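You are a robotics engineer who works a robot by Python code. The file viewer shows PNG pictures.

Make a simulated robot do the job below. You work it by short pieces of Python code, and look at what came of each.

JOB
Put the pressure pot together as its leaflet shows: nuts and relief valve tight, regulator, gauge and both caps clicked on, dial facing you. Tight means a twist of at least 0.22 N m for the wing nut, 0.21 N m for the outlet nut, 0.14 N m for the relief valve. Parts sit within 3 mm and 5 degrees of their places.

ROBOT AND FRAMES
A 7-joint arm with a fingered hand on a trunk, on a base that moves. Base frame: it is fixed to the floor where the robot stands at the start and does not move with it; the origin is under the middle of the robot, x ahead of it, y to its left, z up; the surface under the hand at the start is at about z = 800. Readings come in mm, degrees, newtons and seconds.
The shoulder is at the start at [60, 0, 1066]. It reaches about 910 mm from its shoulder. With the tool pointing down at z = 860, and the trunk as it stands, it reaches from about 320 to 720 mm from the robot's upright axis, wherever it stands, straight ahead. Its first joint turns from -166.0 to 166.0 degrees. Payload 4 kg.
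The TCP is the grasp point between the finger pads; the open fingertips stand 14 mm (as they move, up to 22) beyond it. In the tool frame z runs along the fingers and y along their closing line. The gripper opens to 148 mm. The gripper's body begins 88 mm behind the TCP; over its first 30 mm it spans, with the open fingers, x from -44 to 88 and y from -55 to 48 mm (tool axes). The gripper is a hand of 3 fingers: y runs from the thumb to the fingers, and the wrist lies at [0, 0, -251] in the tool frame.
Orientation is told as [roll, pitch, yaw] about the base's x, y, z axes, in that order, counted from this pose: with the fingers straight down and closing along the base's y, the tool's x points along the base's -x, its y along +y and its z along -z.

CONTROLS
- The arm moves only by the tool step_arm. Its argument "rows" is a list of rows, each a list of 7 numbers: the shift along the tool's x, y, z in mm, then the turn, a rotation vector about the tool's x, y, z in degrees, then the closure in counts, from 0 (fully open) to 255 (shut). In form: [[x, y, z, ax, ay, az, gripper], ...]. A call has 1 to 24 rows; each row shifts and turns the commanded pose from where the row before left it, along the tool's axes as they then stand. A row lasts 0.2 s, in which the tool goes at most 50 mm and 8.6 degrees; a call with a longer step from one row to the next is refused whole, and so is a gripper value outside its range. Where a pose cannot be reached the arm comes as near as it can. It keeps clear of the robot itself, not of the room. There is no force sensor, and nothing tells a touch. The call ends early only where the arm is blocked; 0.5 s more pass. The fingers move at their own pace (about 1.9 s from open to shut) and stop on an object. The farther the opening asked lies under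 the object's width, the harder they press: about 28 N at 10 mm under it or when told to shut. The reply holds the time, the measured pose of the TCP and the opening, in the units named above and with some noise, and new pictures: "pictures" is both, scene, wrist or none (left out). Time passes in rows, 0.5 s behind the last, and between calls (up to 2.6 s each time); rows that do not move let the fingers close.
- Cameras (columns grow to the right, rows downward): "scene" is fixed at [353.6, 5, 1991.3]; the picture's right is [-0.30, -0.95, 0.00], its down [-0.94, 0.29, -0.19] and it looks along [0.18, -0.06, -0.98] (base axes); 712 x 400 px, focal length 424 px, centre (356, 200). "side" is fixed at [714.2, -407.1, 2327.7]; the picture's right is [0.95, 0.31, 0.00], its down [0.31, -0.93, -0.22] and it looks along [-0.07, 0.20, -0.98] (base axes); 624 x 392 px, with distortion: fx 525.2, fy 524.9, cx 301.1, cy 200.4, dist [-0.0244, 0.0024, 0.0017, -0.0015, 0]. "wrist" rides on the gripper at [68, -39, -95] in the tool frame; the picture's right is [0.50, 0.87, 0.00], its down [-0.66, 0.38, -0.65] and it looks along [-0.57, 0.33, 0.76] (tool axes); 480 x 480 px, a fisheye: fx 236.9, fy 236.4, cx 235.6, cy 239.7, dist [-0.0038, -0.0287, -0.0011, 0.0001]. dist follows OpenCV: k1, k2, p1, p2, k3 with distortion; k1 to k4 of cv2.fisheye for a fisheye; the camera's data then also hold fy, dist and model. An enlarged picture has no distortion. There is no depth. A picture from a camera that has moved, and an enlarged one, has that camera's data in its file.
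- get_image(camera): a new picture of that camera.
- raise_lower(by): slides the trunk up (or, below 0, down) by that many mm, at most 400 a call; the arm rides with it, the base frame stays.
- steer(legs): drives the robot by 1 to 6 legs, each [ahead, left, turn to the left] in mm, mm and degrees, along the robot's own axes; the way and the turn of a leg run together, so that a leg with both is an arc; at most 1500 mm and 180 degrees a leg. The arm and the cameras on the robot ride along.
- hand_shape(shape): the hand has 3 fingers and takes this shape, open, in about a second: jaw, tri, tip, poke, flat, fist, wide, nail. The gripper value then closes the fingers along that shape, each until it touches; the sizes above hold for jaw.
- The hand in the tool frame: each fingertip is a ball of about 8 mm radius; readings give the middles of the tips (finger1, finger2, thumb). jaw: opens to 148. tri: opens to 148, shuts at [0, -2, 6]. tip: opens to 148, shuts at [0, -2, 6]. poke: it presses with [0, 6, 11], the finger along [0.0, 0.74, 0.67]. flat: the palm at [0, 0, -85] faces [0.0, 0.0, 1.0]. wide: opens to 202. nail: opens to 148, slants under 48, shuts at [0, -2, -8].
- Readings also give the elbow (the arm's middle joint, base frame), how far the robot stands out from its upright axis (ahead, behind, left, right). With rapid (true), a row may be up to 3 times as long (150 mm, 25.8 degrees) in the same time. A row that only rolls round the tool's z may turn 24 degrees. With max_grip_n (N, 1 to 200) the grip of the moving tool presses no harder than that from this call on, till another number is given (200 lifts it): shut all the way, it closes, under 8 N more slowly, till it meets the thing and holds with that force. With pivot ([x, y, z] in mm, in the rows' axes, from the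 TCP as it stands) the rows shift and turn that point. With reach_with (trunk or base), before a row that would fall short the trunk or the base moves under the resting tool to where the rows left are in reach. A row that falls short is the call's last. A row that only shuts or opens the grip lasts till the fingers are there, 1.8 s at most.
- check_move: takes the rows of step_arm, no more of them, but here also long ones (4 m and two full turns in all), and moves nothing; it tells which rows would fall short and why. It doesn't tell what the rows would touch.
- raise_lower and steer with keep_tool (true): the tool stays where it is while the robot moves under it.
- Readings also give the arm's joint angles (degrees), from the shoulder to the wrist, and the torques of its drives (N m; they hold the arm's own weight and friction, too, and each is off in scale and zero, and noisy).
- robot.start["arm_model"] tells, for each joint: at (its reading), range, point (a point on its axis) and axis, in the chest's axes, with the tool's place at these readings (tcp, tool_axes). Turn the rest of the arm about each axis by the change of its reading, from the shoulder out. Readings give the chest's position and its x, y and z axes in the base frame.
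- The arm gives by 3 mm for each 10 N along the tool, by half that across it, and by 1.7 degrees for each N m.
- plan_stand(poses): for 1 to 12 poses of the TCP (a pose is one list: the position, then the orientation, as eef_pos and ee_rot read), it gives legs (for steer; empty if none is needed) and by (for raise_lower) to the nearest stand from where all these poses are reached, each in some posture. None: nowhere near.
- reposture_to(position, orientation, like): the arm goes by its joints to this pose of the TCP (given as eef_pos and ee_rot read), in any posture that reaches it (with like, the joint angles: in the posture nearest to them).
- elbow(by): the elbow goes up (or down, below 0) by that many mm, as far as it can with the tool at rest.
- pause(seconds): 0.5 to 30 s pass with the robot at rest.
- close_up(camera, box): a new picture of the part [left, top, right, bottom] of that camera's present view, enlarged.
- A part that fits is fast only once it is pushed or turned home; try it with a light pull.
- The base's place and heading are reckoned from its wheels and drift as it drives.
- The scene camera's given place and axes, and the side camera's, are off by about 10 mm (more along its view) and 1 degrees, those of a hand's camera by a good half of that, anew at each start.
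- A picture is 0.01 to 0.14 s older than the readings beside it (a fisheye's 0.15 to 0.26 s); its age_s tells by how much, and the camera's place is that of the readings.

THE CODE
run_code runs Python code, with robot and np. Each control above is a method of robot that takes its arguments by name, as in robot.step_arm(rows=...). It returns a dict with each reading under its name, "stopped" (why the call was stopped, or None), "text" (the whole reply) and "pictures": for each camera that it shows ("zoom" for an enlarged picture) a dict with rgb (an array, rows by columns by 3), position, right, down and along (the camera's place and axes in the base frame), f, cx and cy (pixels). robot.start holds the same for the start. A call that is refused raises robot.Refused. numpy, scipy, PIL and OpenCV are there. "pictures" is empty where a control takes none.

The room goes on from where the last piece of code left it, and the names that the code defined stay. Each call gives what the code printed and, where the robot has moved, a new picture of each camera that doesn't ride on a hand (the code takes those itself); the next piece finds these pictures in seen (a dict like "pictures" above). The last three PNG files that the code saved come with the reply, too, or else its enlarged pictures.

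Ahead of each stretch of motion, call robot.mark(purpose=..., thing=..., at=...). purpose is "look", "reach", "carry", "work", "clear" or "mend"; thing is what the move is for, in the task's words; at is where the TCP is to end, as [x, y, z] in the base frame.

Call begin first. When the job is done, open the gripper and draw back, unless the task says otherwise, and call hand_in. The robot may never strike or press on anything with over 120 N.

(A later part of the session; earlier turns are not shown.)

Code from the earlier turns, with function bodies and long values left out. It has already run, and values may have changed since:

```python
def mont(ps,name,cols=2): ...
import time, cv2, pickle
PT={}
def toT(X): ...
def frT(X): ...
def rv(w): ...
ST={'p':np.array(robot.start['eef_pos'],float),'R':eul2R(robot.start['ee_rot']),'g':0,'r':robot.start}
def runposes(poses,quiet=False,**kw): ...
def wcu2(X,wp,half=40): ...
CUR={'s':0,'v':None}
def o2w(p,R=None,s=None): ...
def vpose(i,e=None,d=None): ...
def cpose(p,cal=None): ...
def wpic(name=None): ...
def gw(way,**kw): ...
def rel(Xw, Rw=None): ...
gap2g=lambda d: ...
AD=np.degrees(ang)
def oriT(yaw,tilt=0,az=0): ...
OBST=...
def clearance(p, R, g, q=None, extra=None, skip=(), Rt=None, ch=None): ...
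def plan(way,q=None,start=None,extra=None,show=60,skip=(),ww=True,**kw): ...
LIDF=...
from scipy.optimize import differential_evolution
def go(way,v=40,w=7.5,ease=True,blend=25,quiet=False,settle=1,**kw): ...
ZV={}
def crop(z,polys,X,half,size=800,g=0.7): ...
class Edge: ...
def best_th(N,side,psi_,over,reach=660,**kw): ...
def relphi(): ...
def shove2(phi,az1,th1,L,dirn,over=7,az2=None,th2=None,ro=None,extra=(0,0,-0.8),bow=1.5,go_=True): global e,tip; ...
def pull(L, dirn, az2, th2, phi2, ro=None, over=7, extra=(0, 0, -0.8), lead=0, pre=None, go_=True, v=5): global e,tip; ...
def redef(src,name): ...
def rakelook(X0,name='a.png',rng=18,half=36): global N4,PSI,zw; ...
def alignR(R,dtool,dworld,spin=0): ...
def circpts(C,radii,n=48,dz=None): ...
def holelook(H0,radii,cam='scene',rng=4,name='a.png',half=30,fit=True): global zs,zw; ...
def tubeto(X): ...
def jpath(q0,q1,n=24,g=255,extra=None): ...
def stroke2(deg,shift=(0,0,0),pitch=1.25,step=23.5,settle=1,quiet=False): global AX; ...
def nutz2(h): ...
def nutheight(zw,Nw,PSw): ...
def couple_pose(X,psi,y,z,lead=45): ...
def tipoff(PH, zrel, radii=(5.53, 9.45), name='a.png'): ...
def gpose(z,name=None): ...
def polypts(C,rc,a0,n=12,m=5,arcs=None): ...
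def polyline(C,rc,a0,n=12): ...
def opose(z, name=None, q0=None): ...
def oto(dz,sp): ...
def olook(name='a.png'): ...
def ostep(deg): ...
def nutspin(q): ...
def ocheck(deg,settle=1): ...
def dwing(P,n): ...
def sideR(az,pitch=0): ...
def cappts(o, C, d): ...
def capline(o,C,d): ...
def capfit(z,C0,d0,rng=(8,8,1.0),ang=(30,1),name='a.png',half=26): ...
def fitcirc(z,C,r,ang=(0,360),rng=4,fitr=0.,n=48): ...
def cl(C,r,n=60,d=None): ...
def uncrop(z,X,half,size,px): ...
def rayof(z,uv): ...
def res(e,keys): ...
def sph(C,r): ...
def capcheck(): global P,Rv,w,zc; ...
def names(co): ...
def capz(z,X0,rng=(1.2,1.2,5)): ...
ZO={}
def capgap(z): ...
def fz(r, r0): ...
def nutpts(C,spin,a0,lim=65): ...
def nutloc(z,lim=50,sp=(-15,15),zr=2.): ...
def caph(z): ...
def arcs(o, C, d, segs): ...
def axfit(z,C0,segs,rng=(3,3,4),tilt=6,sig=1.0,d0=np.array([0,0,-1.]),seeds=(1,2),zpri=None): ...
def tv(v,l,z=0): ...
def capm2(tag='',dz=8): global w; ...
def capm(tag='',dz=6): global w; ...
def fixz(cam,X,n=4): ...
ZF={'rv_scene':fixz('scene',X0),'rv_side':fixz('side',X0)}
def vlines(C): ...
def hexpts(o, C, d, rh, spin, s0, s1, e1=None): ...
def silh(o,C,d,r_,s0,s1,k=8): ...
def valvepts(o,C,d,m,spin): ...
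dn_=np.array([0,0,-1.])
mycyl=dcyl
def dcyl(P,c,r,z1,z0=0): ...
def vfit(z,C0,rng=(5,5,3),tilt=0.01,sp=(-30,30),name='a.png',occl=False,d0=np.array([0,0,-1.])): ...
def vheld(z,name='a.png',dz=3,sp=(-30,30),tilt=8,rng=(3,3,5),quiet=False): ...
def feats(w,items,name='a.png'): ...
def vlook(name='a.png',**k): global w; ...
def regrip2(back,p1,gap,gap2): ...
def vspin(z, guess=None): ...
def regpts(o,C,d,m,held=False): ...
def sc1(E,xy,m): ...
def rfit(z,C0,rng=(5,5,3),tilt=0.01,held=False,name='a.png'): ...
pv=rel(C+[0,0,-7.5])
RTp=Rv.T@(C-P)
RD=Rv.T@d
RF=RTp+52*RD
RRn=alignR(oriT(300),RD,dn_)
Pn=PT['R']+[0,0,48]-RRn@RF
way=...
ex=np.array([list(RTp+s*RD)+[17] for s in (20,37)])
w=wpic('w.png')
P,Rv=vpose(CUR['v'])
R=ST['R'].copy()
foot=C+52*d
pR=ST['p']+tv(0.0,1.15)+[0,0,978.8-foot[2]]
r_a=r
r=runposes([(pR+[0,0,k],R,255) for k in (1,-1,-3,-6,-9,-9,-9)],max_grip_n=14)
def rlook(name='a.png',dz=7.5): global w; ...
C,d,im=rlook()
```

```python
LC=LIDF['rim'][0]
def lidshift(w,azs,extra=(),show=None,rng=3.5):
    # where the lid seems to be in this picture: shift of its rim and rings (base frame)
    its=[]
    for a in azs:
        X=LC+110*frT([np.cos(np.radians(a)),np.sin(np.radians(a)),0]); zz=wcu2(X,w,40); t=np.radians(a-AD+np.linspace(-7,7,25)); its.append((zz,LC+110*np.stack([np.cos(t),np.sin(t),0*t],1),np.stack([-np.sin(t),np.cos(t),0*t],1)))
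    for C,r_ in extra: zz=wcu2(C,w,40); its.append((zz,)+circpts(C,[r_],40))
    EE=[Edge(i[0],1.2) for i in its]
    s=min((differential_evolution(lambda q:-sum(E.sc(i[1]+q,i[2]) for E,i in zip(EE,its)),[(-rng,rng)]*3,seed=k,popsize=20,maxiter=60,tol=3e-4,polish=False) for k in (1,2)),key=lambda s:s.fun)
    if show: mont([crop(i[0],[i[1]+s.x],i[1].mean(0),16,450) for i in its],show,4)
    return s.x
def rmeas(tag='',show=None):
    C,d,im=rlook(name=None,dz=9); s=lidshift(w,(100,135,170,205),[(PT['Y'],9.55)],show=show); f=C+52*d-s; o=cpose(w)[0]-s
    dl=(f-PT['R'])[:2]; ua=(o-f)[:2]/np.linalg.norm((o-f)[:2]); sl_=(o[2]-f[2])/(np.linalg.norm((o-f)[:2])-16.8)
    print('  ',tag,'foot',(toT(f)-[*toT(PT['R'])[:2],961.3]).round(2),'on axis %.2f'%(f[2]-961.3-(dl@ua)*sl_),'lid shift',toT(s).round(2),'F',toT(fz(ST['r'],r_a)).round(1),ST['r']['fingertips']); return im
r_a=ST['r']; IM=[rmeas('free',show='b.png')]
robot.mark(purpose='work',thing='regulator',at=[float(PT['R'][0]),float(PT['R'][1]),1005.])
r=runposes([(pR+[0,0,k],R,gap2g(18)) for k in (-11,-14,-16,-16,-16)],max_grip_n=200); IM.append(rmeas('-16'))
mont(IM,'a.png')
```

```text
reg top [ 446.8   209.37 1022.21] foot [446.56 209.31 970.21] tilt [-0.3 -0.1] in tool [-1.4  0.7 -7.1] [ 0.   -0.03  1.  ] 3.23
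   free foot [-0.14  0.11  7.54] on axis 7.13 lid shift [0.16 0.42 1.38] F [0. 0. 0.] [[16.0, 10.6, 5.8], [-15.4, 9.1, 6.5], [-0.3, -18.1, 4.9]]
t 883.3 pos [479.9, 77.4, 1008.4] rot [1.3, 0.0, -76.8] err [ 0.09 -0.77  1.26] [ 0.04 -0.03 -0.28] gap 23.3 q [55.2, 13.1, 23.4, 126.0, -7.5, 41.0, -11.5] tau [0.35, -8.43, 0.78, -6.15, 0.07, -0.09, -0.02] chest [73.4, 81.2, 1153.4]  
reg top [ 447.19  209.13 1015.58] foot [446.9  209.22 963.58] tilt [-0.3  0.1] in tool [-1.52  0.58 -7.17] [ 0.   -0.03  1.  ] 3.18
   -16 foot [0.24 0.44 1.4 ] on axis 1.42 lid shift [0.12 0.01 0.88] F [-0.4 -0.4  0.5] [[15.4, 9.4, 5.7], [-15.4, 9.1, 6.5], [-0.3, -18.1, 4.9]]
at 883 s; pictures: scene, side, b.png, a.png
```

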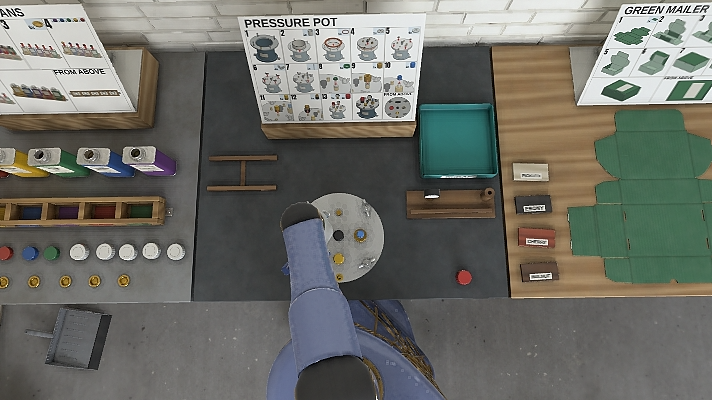

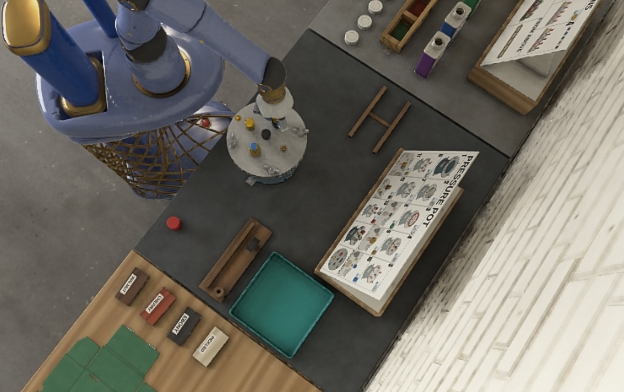

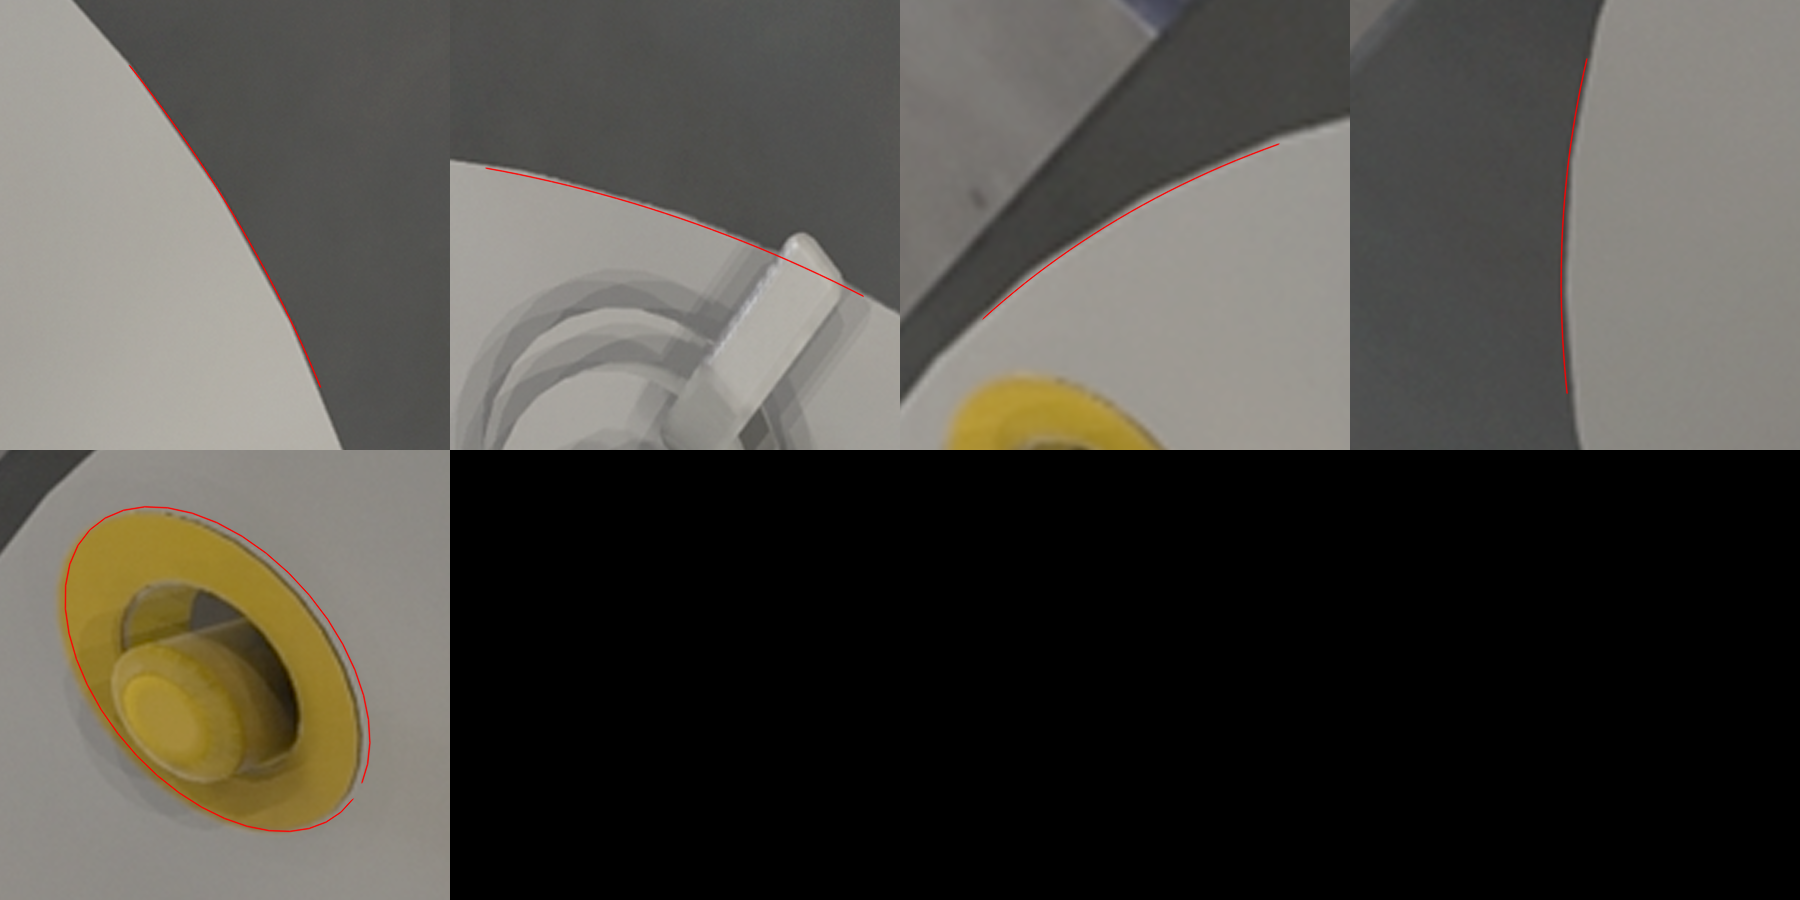

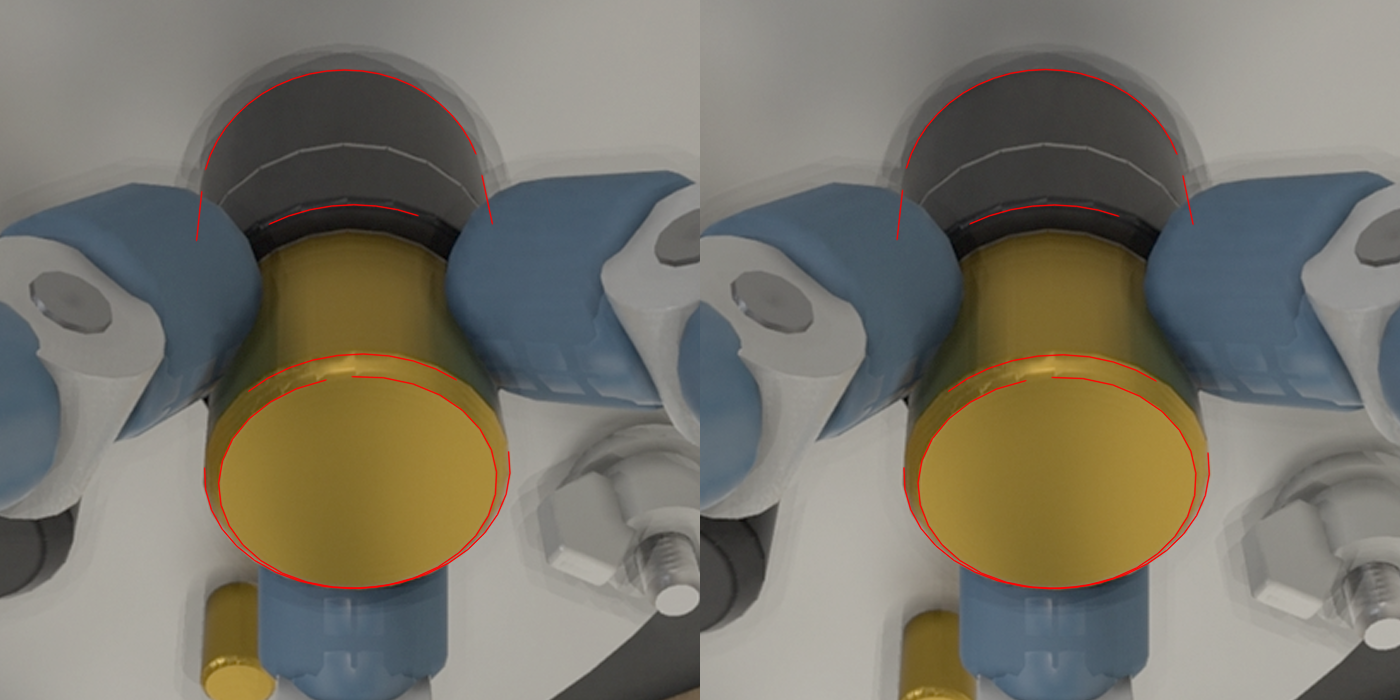

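```python
r_a=ST['r']; IM=[]
for ks in ((-18,-21,-21),(-24,-27,-27),(-30,-33,-33)):
    r=runposes([(pR+[0,0,k],R,gap2g(16)) for k in ks]); IM.append(rmeas(str(ks[-1])))
mont([cv2.resize(i,(600,600)) for i in IM],'a.png',3)
```

```text
t 884.0 pos [479.5, 77.3, 1005.0] rot [1.4, 0.0, -76.8] err [-0.31 -0.87  2.86] [ 0.06 -0.13 -0.28] gap 23.3 q [55.0, 13.4, 23.2, 126.1, -7.7, 40.5, -11.3] tau [0.39, -6.37, 0.52, -3.49, 0.17, 0.03, -0.04] chest [73.0, 81.2, 1153.6]  
reg top [ 446.96  208.92 1012.38] foot [446.47 209.11 960.38] tilt [-0.5  0.2] in tool [-1.58  0.7  -7.37] [ 0.01 -0.03  1.  ] 3.19
   -21 foot [0.17 0.51 0.36] on axis 0.17 lid shift [-0.25 -0.17 -1.28] F [1.9 0.5 6. ] [[15.4, 9.4, 5.7], [-15.7, 10.0, 5.0], [-0.3, -18.1, 4.9]]
t 885.0 pos [480.2, 77.9, 1004.6] rot [1.8, -0.1, -76.8] err [ 0.39 -0.27  8.46] [ 0.06 -0.54 -0.28] gap 24.2 q [55.1, 13.5, 23.2, 126.3, -7.7, 39.8, -11.5] tau [-0.03, -2.27, 0.11, 0.53, 0.03, -0.17, 0.02] chest [72.7, 81.6, 1153.0]  
reg top [ 447.18  209.42 1012.57] foot [446.7  209.76 960.58] tilt [-0.5  0.4] in tool [-1.69  0.39 -7.96] [ 0.01 -0.04  1.  ] 3.23
   -27 foot [-0.13  0.06 -0.98] on axis -1.31 lid shift [0.28 0.93 0.26] F [ 3.   0.2 18.7] [[15.6, 9.5, 5.0], [-16.5, 8.7, 5.0], [-0.3, -18.1, 4.9]]
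t 886.1 pos [480.4, 78.1, 1004.2] rot [2.1, -0.2, -76.6] err [ 0.59 -0.07 14.06] [ 0.03 -0.86 -0.08] gap 25.4 q [55.1, 13.5, 23.2, 126.5, -7.6, 39.3, -11.6] tau [0.59, 1.65, -0.44, 4.21, 0.1, -0.06, -0.02] chest [72.5, 81.7, 1153.0]  
reg top [ 447.12  209.55 1012.62] foot [446.61 209.84 960.62] tilt [-0.6  0.3] in tool [-1.72  0.22 -8.41] [ 0.01 -0.04  1.  ] 3.16
   -33 foot [-0.26  0.05 -1.18] on axis -1.74 lid shift [0.32 1.02 0.5 ] F [ 3.9  1.4 30.5] [[15.6, 9.5, 5.0], [-16.5, 8.7, 5.0], [-0.3, -18.1, 4.9]]
at 886 s; pictures: scene, side, a.png
```

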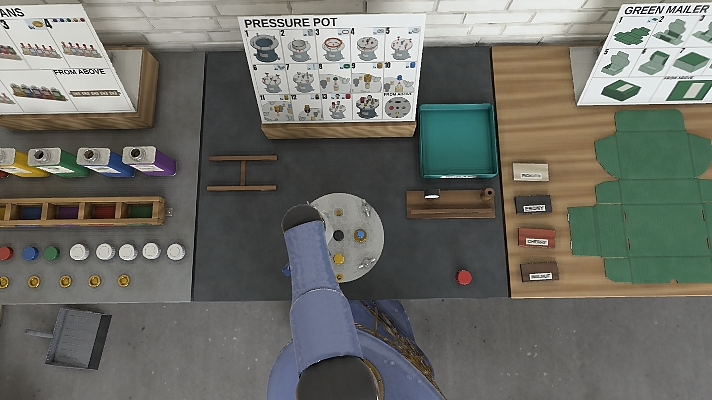

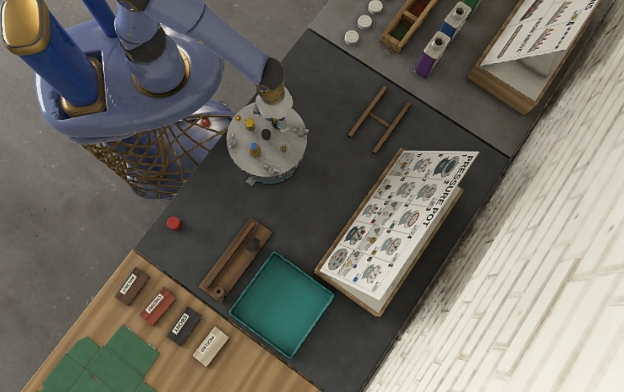

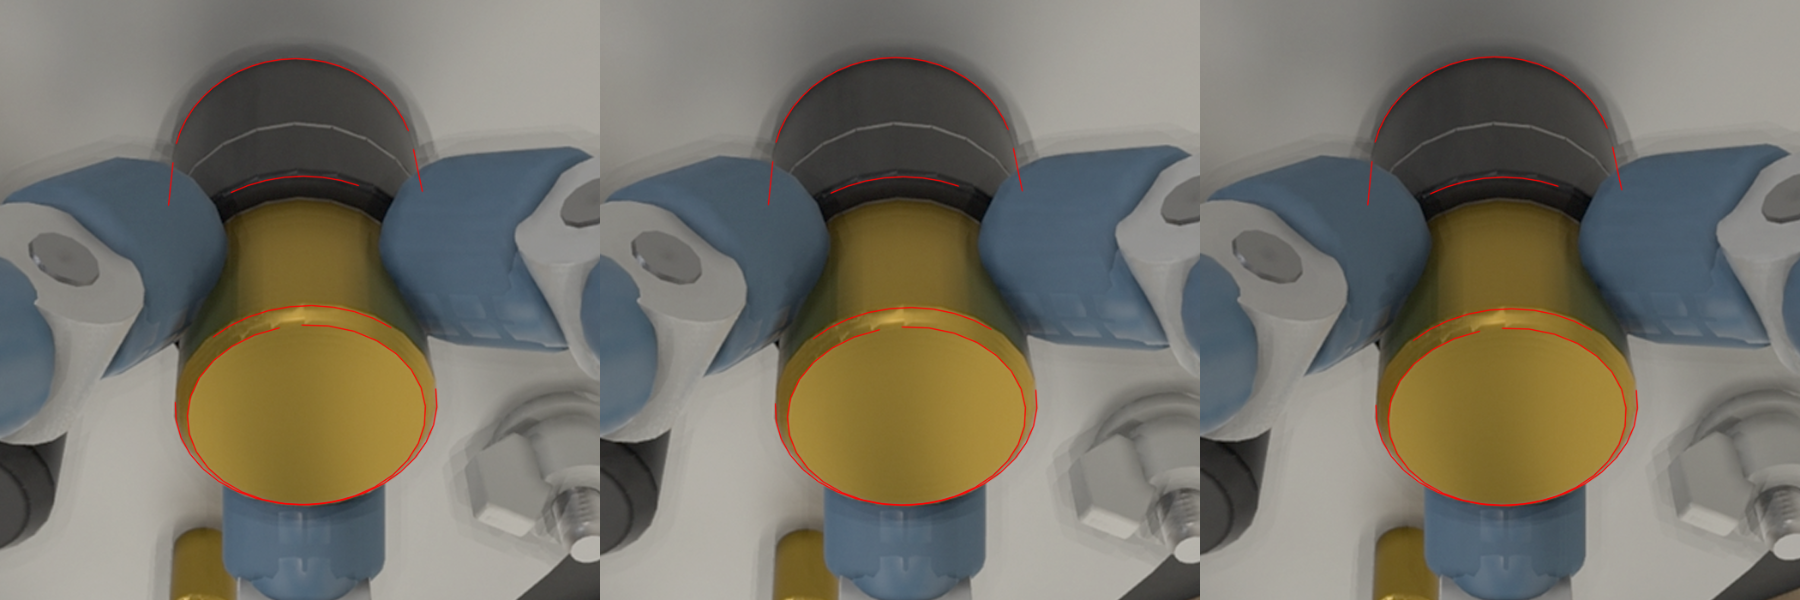

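```python
r=runposes([(pR+[0,0,k],R,gap2g(16)) for k in (-28,-23,-20,-19.5)],quiet=True)
r=runposes([(pR+[0,0,-19.5],R,255)],max_grip_n=4); IM=[rmeas('4 N grip')]
r=runposes([(pR+[0,0,k],R,255) for k in (-18,-16,-14,-12,-11,-11,-11)],max_grip_n=4)
def rmeas2(tag,dz):
    C,d,im=rlook(name=None,dz=dz); s=lidshift(w,(100,135,170,205),[(PT['Y'],9.55)]); f=C+52*d-s
    print('  ',tag,'foot',(toT(f)-[*toT(PT['R'])[:2],961.3]).round(2),'lid shift',toT(s).round(2),'F',toT(fz(ST['r'],r_a)).round(1),ST['r']['fingertips']); return im
IM.append(rmeas2('pull',3)); mont(IM,'a.png')
```

```text
t 887.9 pos [480.2, 77.9, 1005.1] rot [1.5, -0.2, -76.8] err [ 0.39 -0.27  1.46] [-0.11 -0.27 -0.28] gap 24.9 q [54.9, 13.4, 23.0, 126.2, -7.5, 40.4, -11.6] tau [-0.26, -7.48, 0.56, -5.69, -0.04, 0.12, 0.01] chest [74.2, 80.5, 1153.9]  
reg top [ 447.28  209.44 1012.66] foot [446.88 209.61 960.66] tilt [-0.4  0.2] in tool [-1.74  0.44 -7.54] [ 0.01 -0.03  1.  ] 3.18
   4 N grip foot [-0.12 -0.03 -1.34] on axis -1.56 lid shift [0.47 0.86 0.69] F [ 0.  -0.5  2.6] [[15.6, 9.5, 5.0], [-16.5, 8.7, 5.0], [0.1, -20.4, 4.0]]
t 889.5 pos [479.2, 76.9, 1009.6] rot [1.2, -0.1, -76.8] err [-0.61 -1.27 -2.54] [-0.08  0.04 -0.28] gap 24.0 q [55.0, 12.6, 23.1, 125.8, -7.0, 41.5, -11.9] tau [0.19, -9.69, 0.89, -7.82, 0.07, -0.18, -0.03] chest [74.4, 80.6, 1153.9]  
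reg top [ 446.67  207.9  1011.64] foot [446.18 208.16 959.65] tilt [-0.5  0.3] in tool [-2.01  0.19 -2.04] [ 0.01 -0.03  1.  ] 3.38
   pull foot [-0.2  -0.01 -1.45] lid shift [-0.16 -0.6  -0.2 ] F [-1.2 -0.4 -3.7] [[16.3, 8.5, 5.2], [-17.9, 8.7, 5.9], [-0.3, -20.5, 5.9]]
at 890 s; pictures: scene, side, a.png
```

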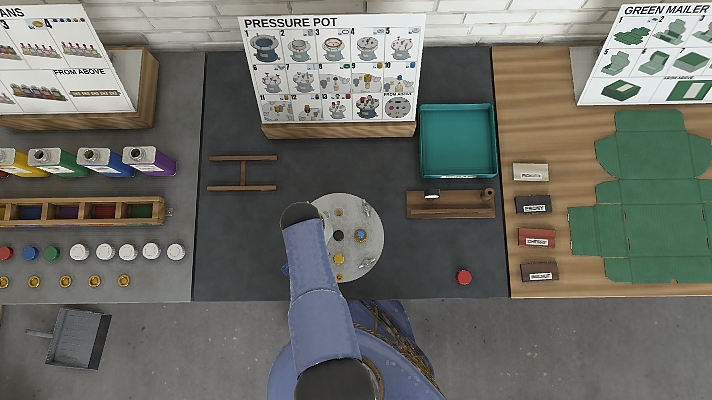

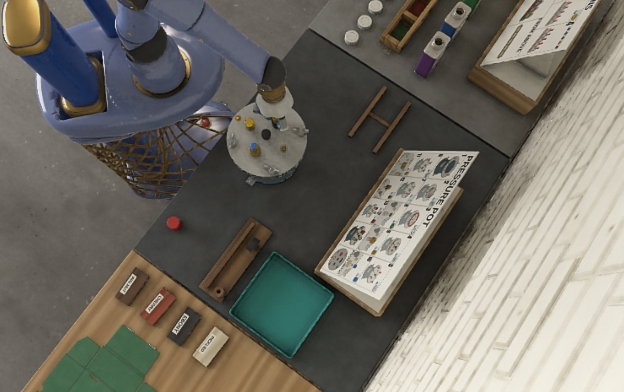

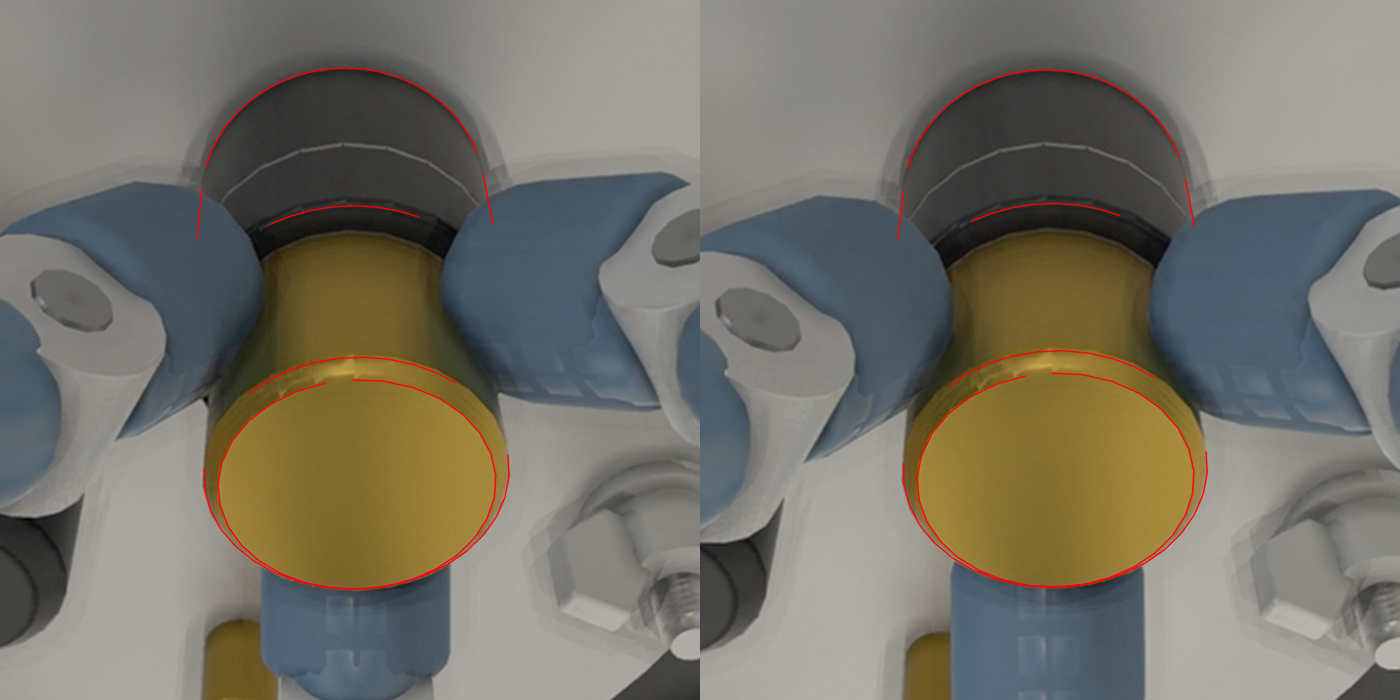

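```python
G0_=frT([574,-93,844.])
ZF['ga_scene']=fixz('scene',G0_); ZF['ga_side']=fixz('side',G0_)
def disc(C,n,r_,k=60):
    e1=np.array([0,0,1.]); e1=e1-n*(e1@n); e1/=np.linalg.norm(e1); e2=np.cross(n,e1); t=np.linspace(0,2*np.pi,k)[:,None]; return C+r_*(np.cos(t)*e1+np.sin(t)*e2)
nf=frT([-1,0,0.])
L=[disc(G0_+10*nf,nf,23),disc(G0_-10*nf,nf,23),cl(G0_*[1,1,0]+[0,0,804.3],11),cl(G0_*[1,1,0]+[0,0,822],11)]
ZZ=[ZO['ga'],ZV['ga'],ZF['ga_scene'],ZF['ga_side']]
mont([crop(zz,L,G0_-[0,0,8],48,800) for zz in ZZ],'a.png',2)
for zz in ZZ: print(toT(cpose(zz)[0]).round(0))
```

```text
[ 450.  181. 1156.]
[ 382. -219.  938.]
[ 339.  103. 2000.]
[ 801. -179. 2323.]
at 890 s; pictures: a.png
```

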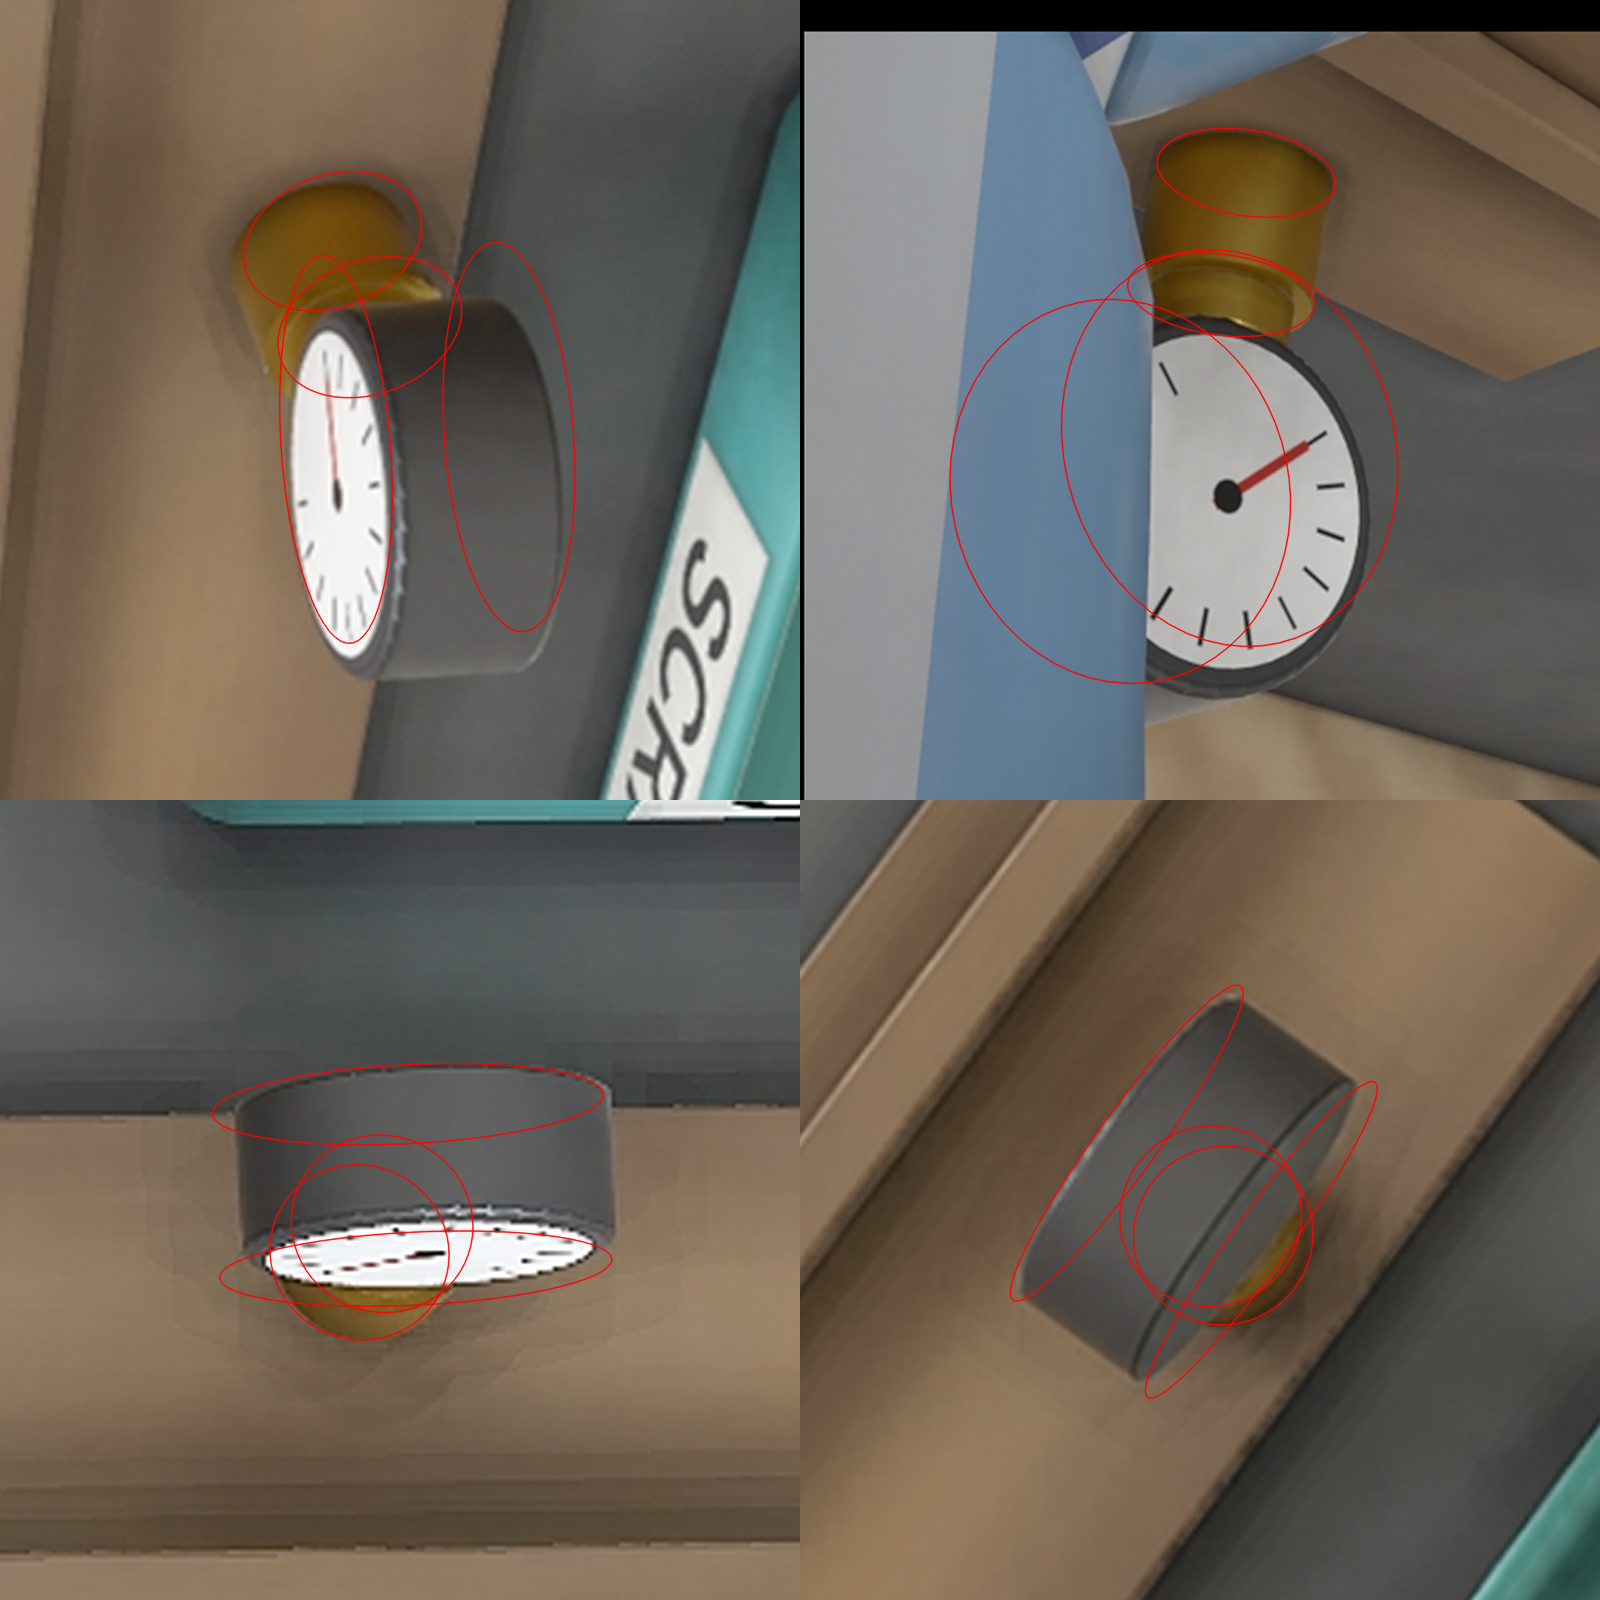

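```python
def gpts(o,B,up,nf,m,parts='wfbc',foot=(-75,75)):
    # B: middle of the foot's underside, up: its axis, nf: the way the dial faces
    rd,t,rw,hc,rf,hf=m; C=B+up*hc; sd=np.cross(up,nf); X=[];T=[]
    def ring_(Cc,r_,a):
        a=np.array(a)[:,None]; X.append(Cc+r_*(np.cos(a)*up+np.sin(a)*sd)); T.append(-np.sin(a)*up+np.cos(a)*sd)
    v=o-C; front=v@nf>t/2; back=v@nf<-t/2; a0=np.arctan2(v@sd,v@up); al=np.linspace(0,2*np.pi,48,endpoint=False); near=a0+np.linspace(-1.4,1.4,26)
    if front and 'w' in parts: ring_(C+nf*(t/2+0.2),rw,al)
    if 'f' in parts: ring_(C+nf*(t/2-0.5),rd,al if front else near)
    if 'b' in parts: ring_(C-nf*(t/2-0.5),rd,al if back else near)
    if 'c' in parts:
        X3,T3=silh(o,C+nf*t/2,-nf,rd,1.5,t-1.5,7); X+=X3; T+=T3
    if foot: X2,T2=arcs(o,B,-up,[(rf,0,foot[0],foot[1],20)]); X+=X2; T+=T2
    return X,T
EE=[Edge(zz,1.2) for zz in ZZ]; B0=frT([574,-93.5,804.3]); UP=np.array([0,0,1.])
def nfa(az): return frT([np.cos(np.radians(az)),np.sin(np.radians(az)),0])
def sc1(E,xy,m,az):
    X,T=gpts(E.o,B0+[xy[0],xy[1],0],UP,nfa(az),m); X=np.vstack(X); return E.sc(X,np.vstack(T))/len(X)
m=np.array([22,18,19.5,44,10.5,19]); az=180.; XY=[np.zeros(2)]*4
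s=differential_evolution(lambda q:-sum(sc1(E,q[7+2*i:9+2*i],q[:6],q[6]) for i,E in enumerate(EE)),[(21,23),(16,20),(18.5,20.5),(42,48),(10,11.5),(19,19.01),(176,184)]+[(-3,3)]*8,seed=1,popsize=10,maxiter=250,tol=1e-3,polish=False,mutation=(0.4,0.8),recombination=0.5); m=s.x[:6]; az=s.x[6]; XY=[s.x[7+2*i:9+2*i] for i in range(4)]
print(m.round(2),round(az,1),[toT(B0+[*xy,0])[:2].round(1) for xy in XY],-s.fun)
mont([crop(zz,gpts(E.o,B0+[*xy,0],UP,nfa(az),m)[0],G0_-[0,0,6],46,750) for zz,E,xy in zip(ZZ,EE,XY)],'a.png',2)
```

```text
[21.66 18.75 18.95 46.35 11.01 19.01] 179.9 [array([572.8, -94.5]), array([574.8, -93.2]), array([573.6, -93.7]), array([574.2, -93.5])] 13.07013225847632
at 890 s; pictures: a.png
```

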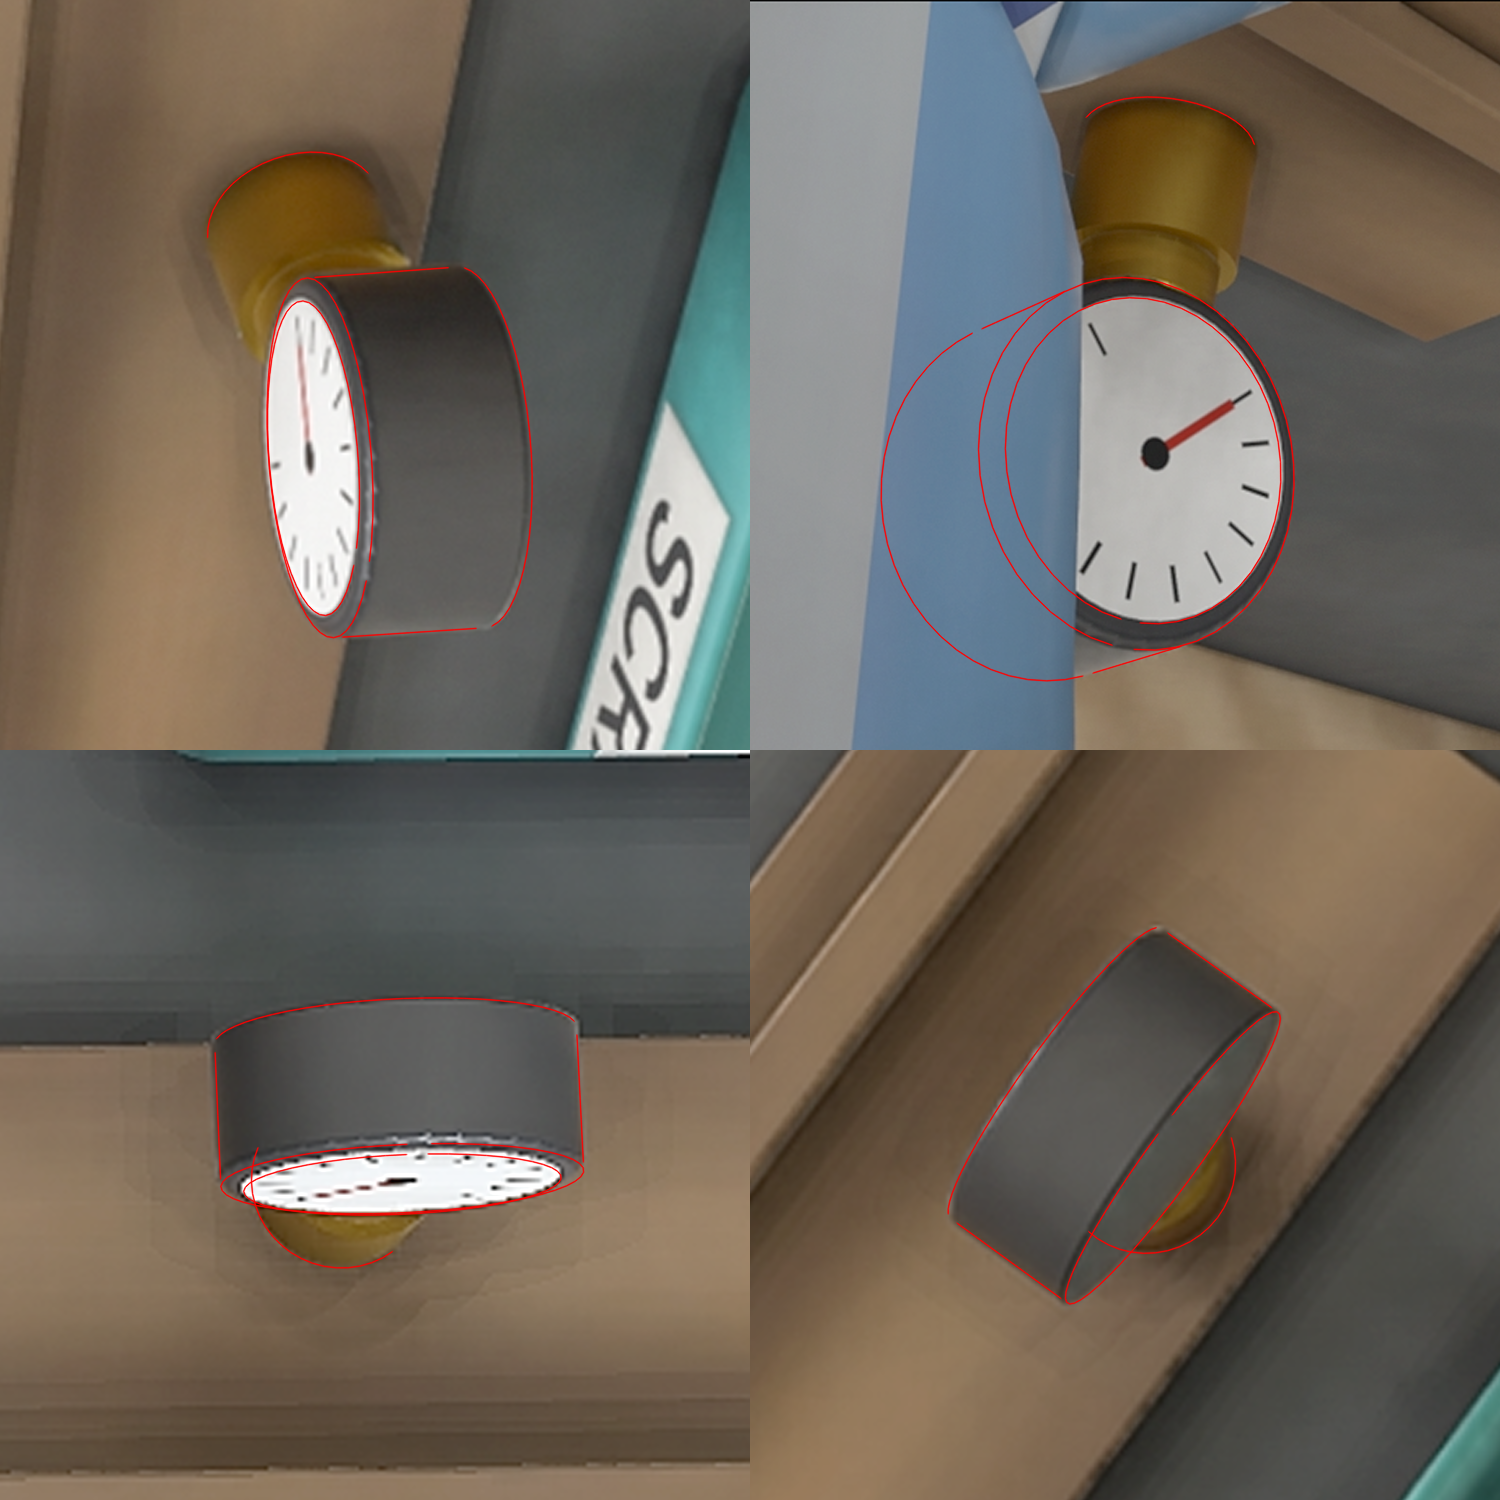

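```python
GM=np.array([21.7,18.7,18.95,46.3,11.0,19.0]); GB=frT([573.9,-93.6,804.3])
OBST['regu']=lambda P:np.minimum(mycyl((446.5,208.8),14,961,1013.3)(P),mycyl((446.5,208.8),16.8,961,991.5)(P))
RGa=oriT(270); Pg=GB+[0,0,54.6]+frT([6.4,0,0])
for g_ in (24,44,50): print(g_,{k:v for k,v in clearance(Pg,RGa,gap2g(g_),skip=('gauge',)).items() if v[0]<50})
Pl=np.array([PT['G'][0],PT['G'][1],961.3])+[0,0,54.6]+frT([6.4,0,0])
for dz in (0,-8):
  for g_ in (24,44): print('on lid',dz,g_,{k:v for k,v in clearance(Pl+[0,0,dz],RGa,gap2g(g_)).items() if v[0]<30})
Pc,Rc_=o2w(ST['p'],ST['R'])
way=[(Pc+[0,0,34],oriT(299),gap2g(42),14),(frT([480,150,1068]),oriT(292),gap2g(46),40),(frT([565,-10,1030]),oriT(278),gap2g(48),45),(Pg+[0,0,80],RGa,gap2g(48),45),(Pg+[0,0,38],RGa,gap2g(48),25)]
ps,Q=plan(way,start=(ST['p'],ST['R'],gap2g(38)),show=50); print(gw(way+[(Pg,RGa,gap2g(44),25)],check=True))
```

```text
24 {'table': (46.6, 'f1tip'), 'tray': (34.6, 'f1tip'), 'holder': (39.3, 'thtip')}
44 {'table': (46.6, 'f1tip'), 'tray': (30.3, 'f2tip'), 'holder': (35.0, 'thtip')}
50 {'table': (46.6, 'f1tip'), 'tray': (29.0, 'f1tip'), 'holder': (34.1, 'thtip')}
on lid 0 24 {'pot': (25.3, 'thlink'), 'knob': (24.3, 'thlink')}
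on lid 0 44 {'pot': (17.2, 'thtip'), 'knob': (16.2, 'thtip')}
on lid -8 24 {'pot': (18.1, 'thtip'), 'knob': (20.3, 'thlink')}
on lid -8 44 {'pot': (13.2, 'thlink'), 'knob': (12.4, 'thlink')}
rows 14 q end [ 68.  49.  -4.  85.   4.  46. -29.] qmin [ 53.   9.  -4.  85.  -6.  43. -29.] qmax [ 69.  49.  22. 125.   4.  56. -13.] {'pot': (30.0, 'f2tip', 0), 'gauge': (20.6, 'thtip', 13), 'studs': (44.3, 'thtip', 0), 'tube': (32.9, 'thtip', 5), 'wings': (31.2, 'f2tip', 0), 'cap': (26.1, 'thtip', 5), 'knob': (28.6, 'f2tip', 0), 'valve': (31.8, 'thlink', 0), 'regu': (3.8, 'f2tip', 0)}
every row is in reach
fingertips at the last pose, as now bent (base frame): [[535.0, -240.0, 854.0], [525.0, -273.0, 854.0], [502.0, -247.0, 854.0]]
at 890 s; pictures: scene, side
```

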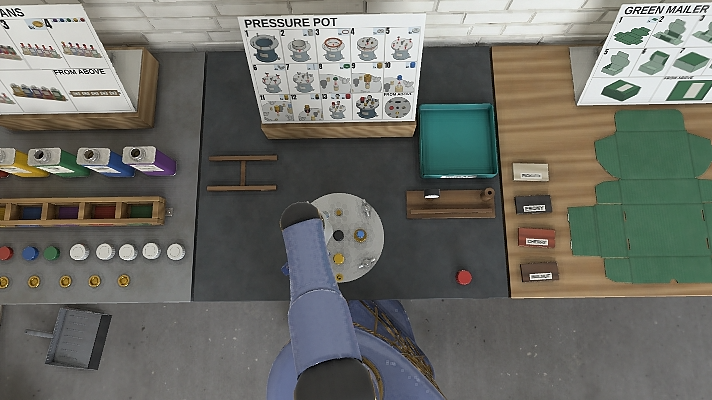

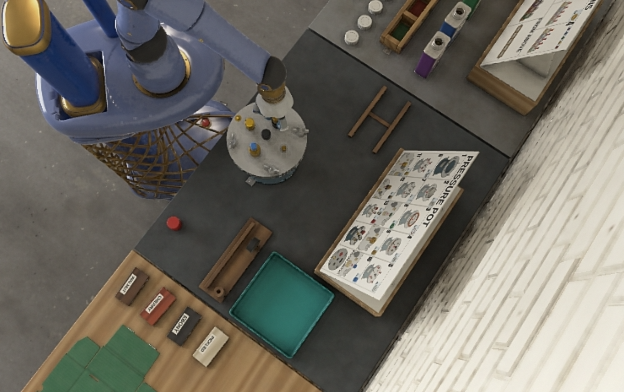

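```python
robot.mark(purpose='clear',thing='regulator',at=[float(x) for x in Pc+[0,0,34]])
r=runposes([(ST['p'].copy(),ST['R'].copy(),gap2g(40))],max_grip_n=200)
robot.mark(purpose='reach',thing='gauge',at=[float(x) for x in Pg])
way[2]=(frT([570,-5,1045]),oriT(278),gap2g(48),45); way[1]=(frT([490,160,1072]),oriT(292),gap2g(46),40)
r=gw(way,settle=2)
w=wpic('w.png'); P,Rv=vpose(CUR['v'])
def gfit(z,B0,az0,rng=(4,4,3),tilt=0.01,daz=6,name='a.png',mask=None):
    E=Edge(z,1.0); P,Rv=vpose(z['view']); C0=B0+[0,0,GM[3]]
    def geo(q): M=rv([q[3],q[4],0]); up=M@UP; return C0+q[:3]-up*GM[3],up,M@nfa(az0+q[5])
    def pts(q):
        X,T=gpts(E.o,*geo(q),GM); return X,T
    X,T=pts(np.zeros(6)); keep=np.ones(len(np.vstack(X)),bool) if mask is None else mask(np.vstack(X),E.o,P,Rv)
    def sc(q):
        X,T=pts(q); X=np.vstack(X); T=np.vstack(T)
        if len(X)!=len(keep): return 0.
        return -E.sc(X[keep],T[keep])/keep.sum()
    s=min((differential_evolution(sc,[(-x,x) for x in rng]+[(-tilt,tilt)]*2+[(-daz,daz)],seed=k,popsize=20,maxiter=90,tol=2e-4,polish=False) for k in (1,2)),key=lambda s:s.fun); B,up,nf=geo(s.x)
    X=np.vstack(pts(s.x)[0])[keep]; im=crop(z,[[x,x+1e-3] for x in X]+[cl(x,0.12,6) for x in X],B+up*36,42,800)
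    if name: mont([im],name,1)
    print('gauge foot',toT(B).round(2),'tilt',np.degrees(toT(up))[:2].round(1),'az %.1f'%(np.degrees(np.arctan2(*toT(nf)[1::-1]))%360),'| disc centre in tool',(Rv.T@(B+up*GM[3]-P)).round(2),'foot in tool',(Rv.T@(B-P)).round(2),round(-s.fun,2)); return B,up,nf,im
zg=wcu2(GB+[0,0,36],w,60); B,up,nf,im=gfit(zg,GB,180)
```

```text
t 890.8 pos [479.9, 79.0, 1012.1] rot [1.4, -0.1, -76.8] err [ 0.09  0.83 -0.04] [-0.03 -0.15 -0.28] gap 39.9 q [55.0, 12.4, 23.2, 125.7, -6.9, 41.8, -12.0] tau [0.19, -7.78, 0.59, -5.86, 0.03, -0.01, -0.02] chest [74.2, 80.6, 1153.9]  
t 894.2 pos [521.2, -253.3, 896.7] rot [0.0, 0.0, -106.6] err [-0.99 -1.23 -0.2 ] [ 0.    0.   -0.08] gap 46.7 q [75.2, 49.0, 6.2, 85.3, -6.5, 46.1, -21.5] tau [0.38, -15.59, 0.64, -5.84, -0.03, -0.05, -0.01] chest [74.2, 80.5, 1153.6]  
gauge foot [573.58 -94.85 803.16] tilt [-0. -0.] az 180.1 | disc centre in tool [ 0.19 -6.13 47.24] foot in tool [ 0.2  -6.12 93.54] 3.64
at 894 s; pictures: scene, side, w.png, a.png
```

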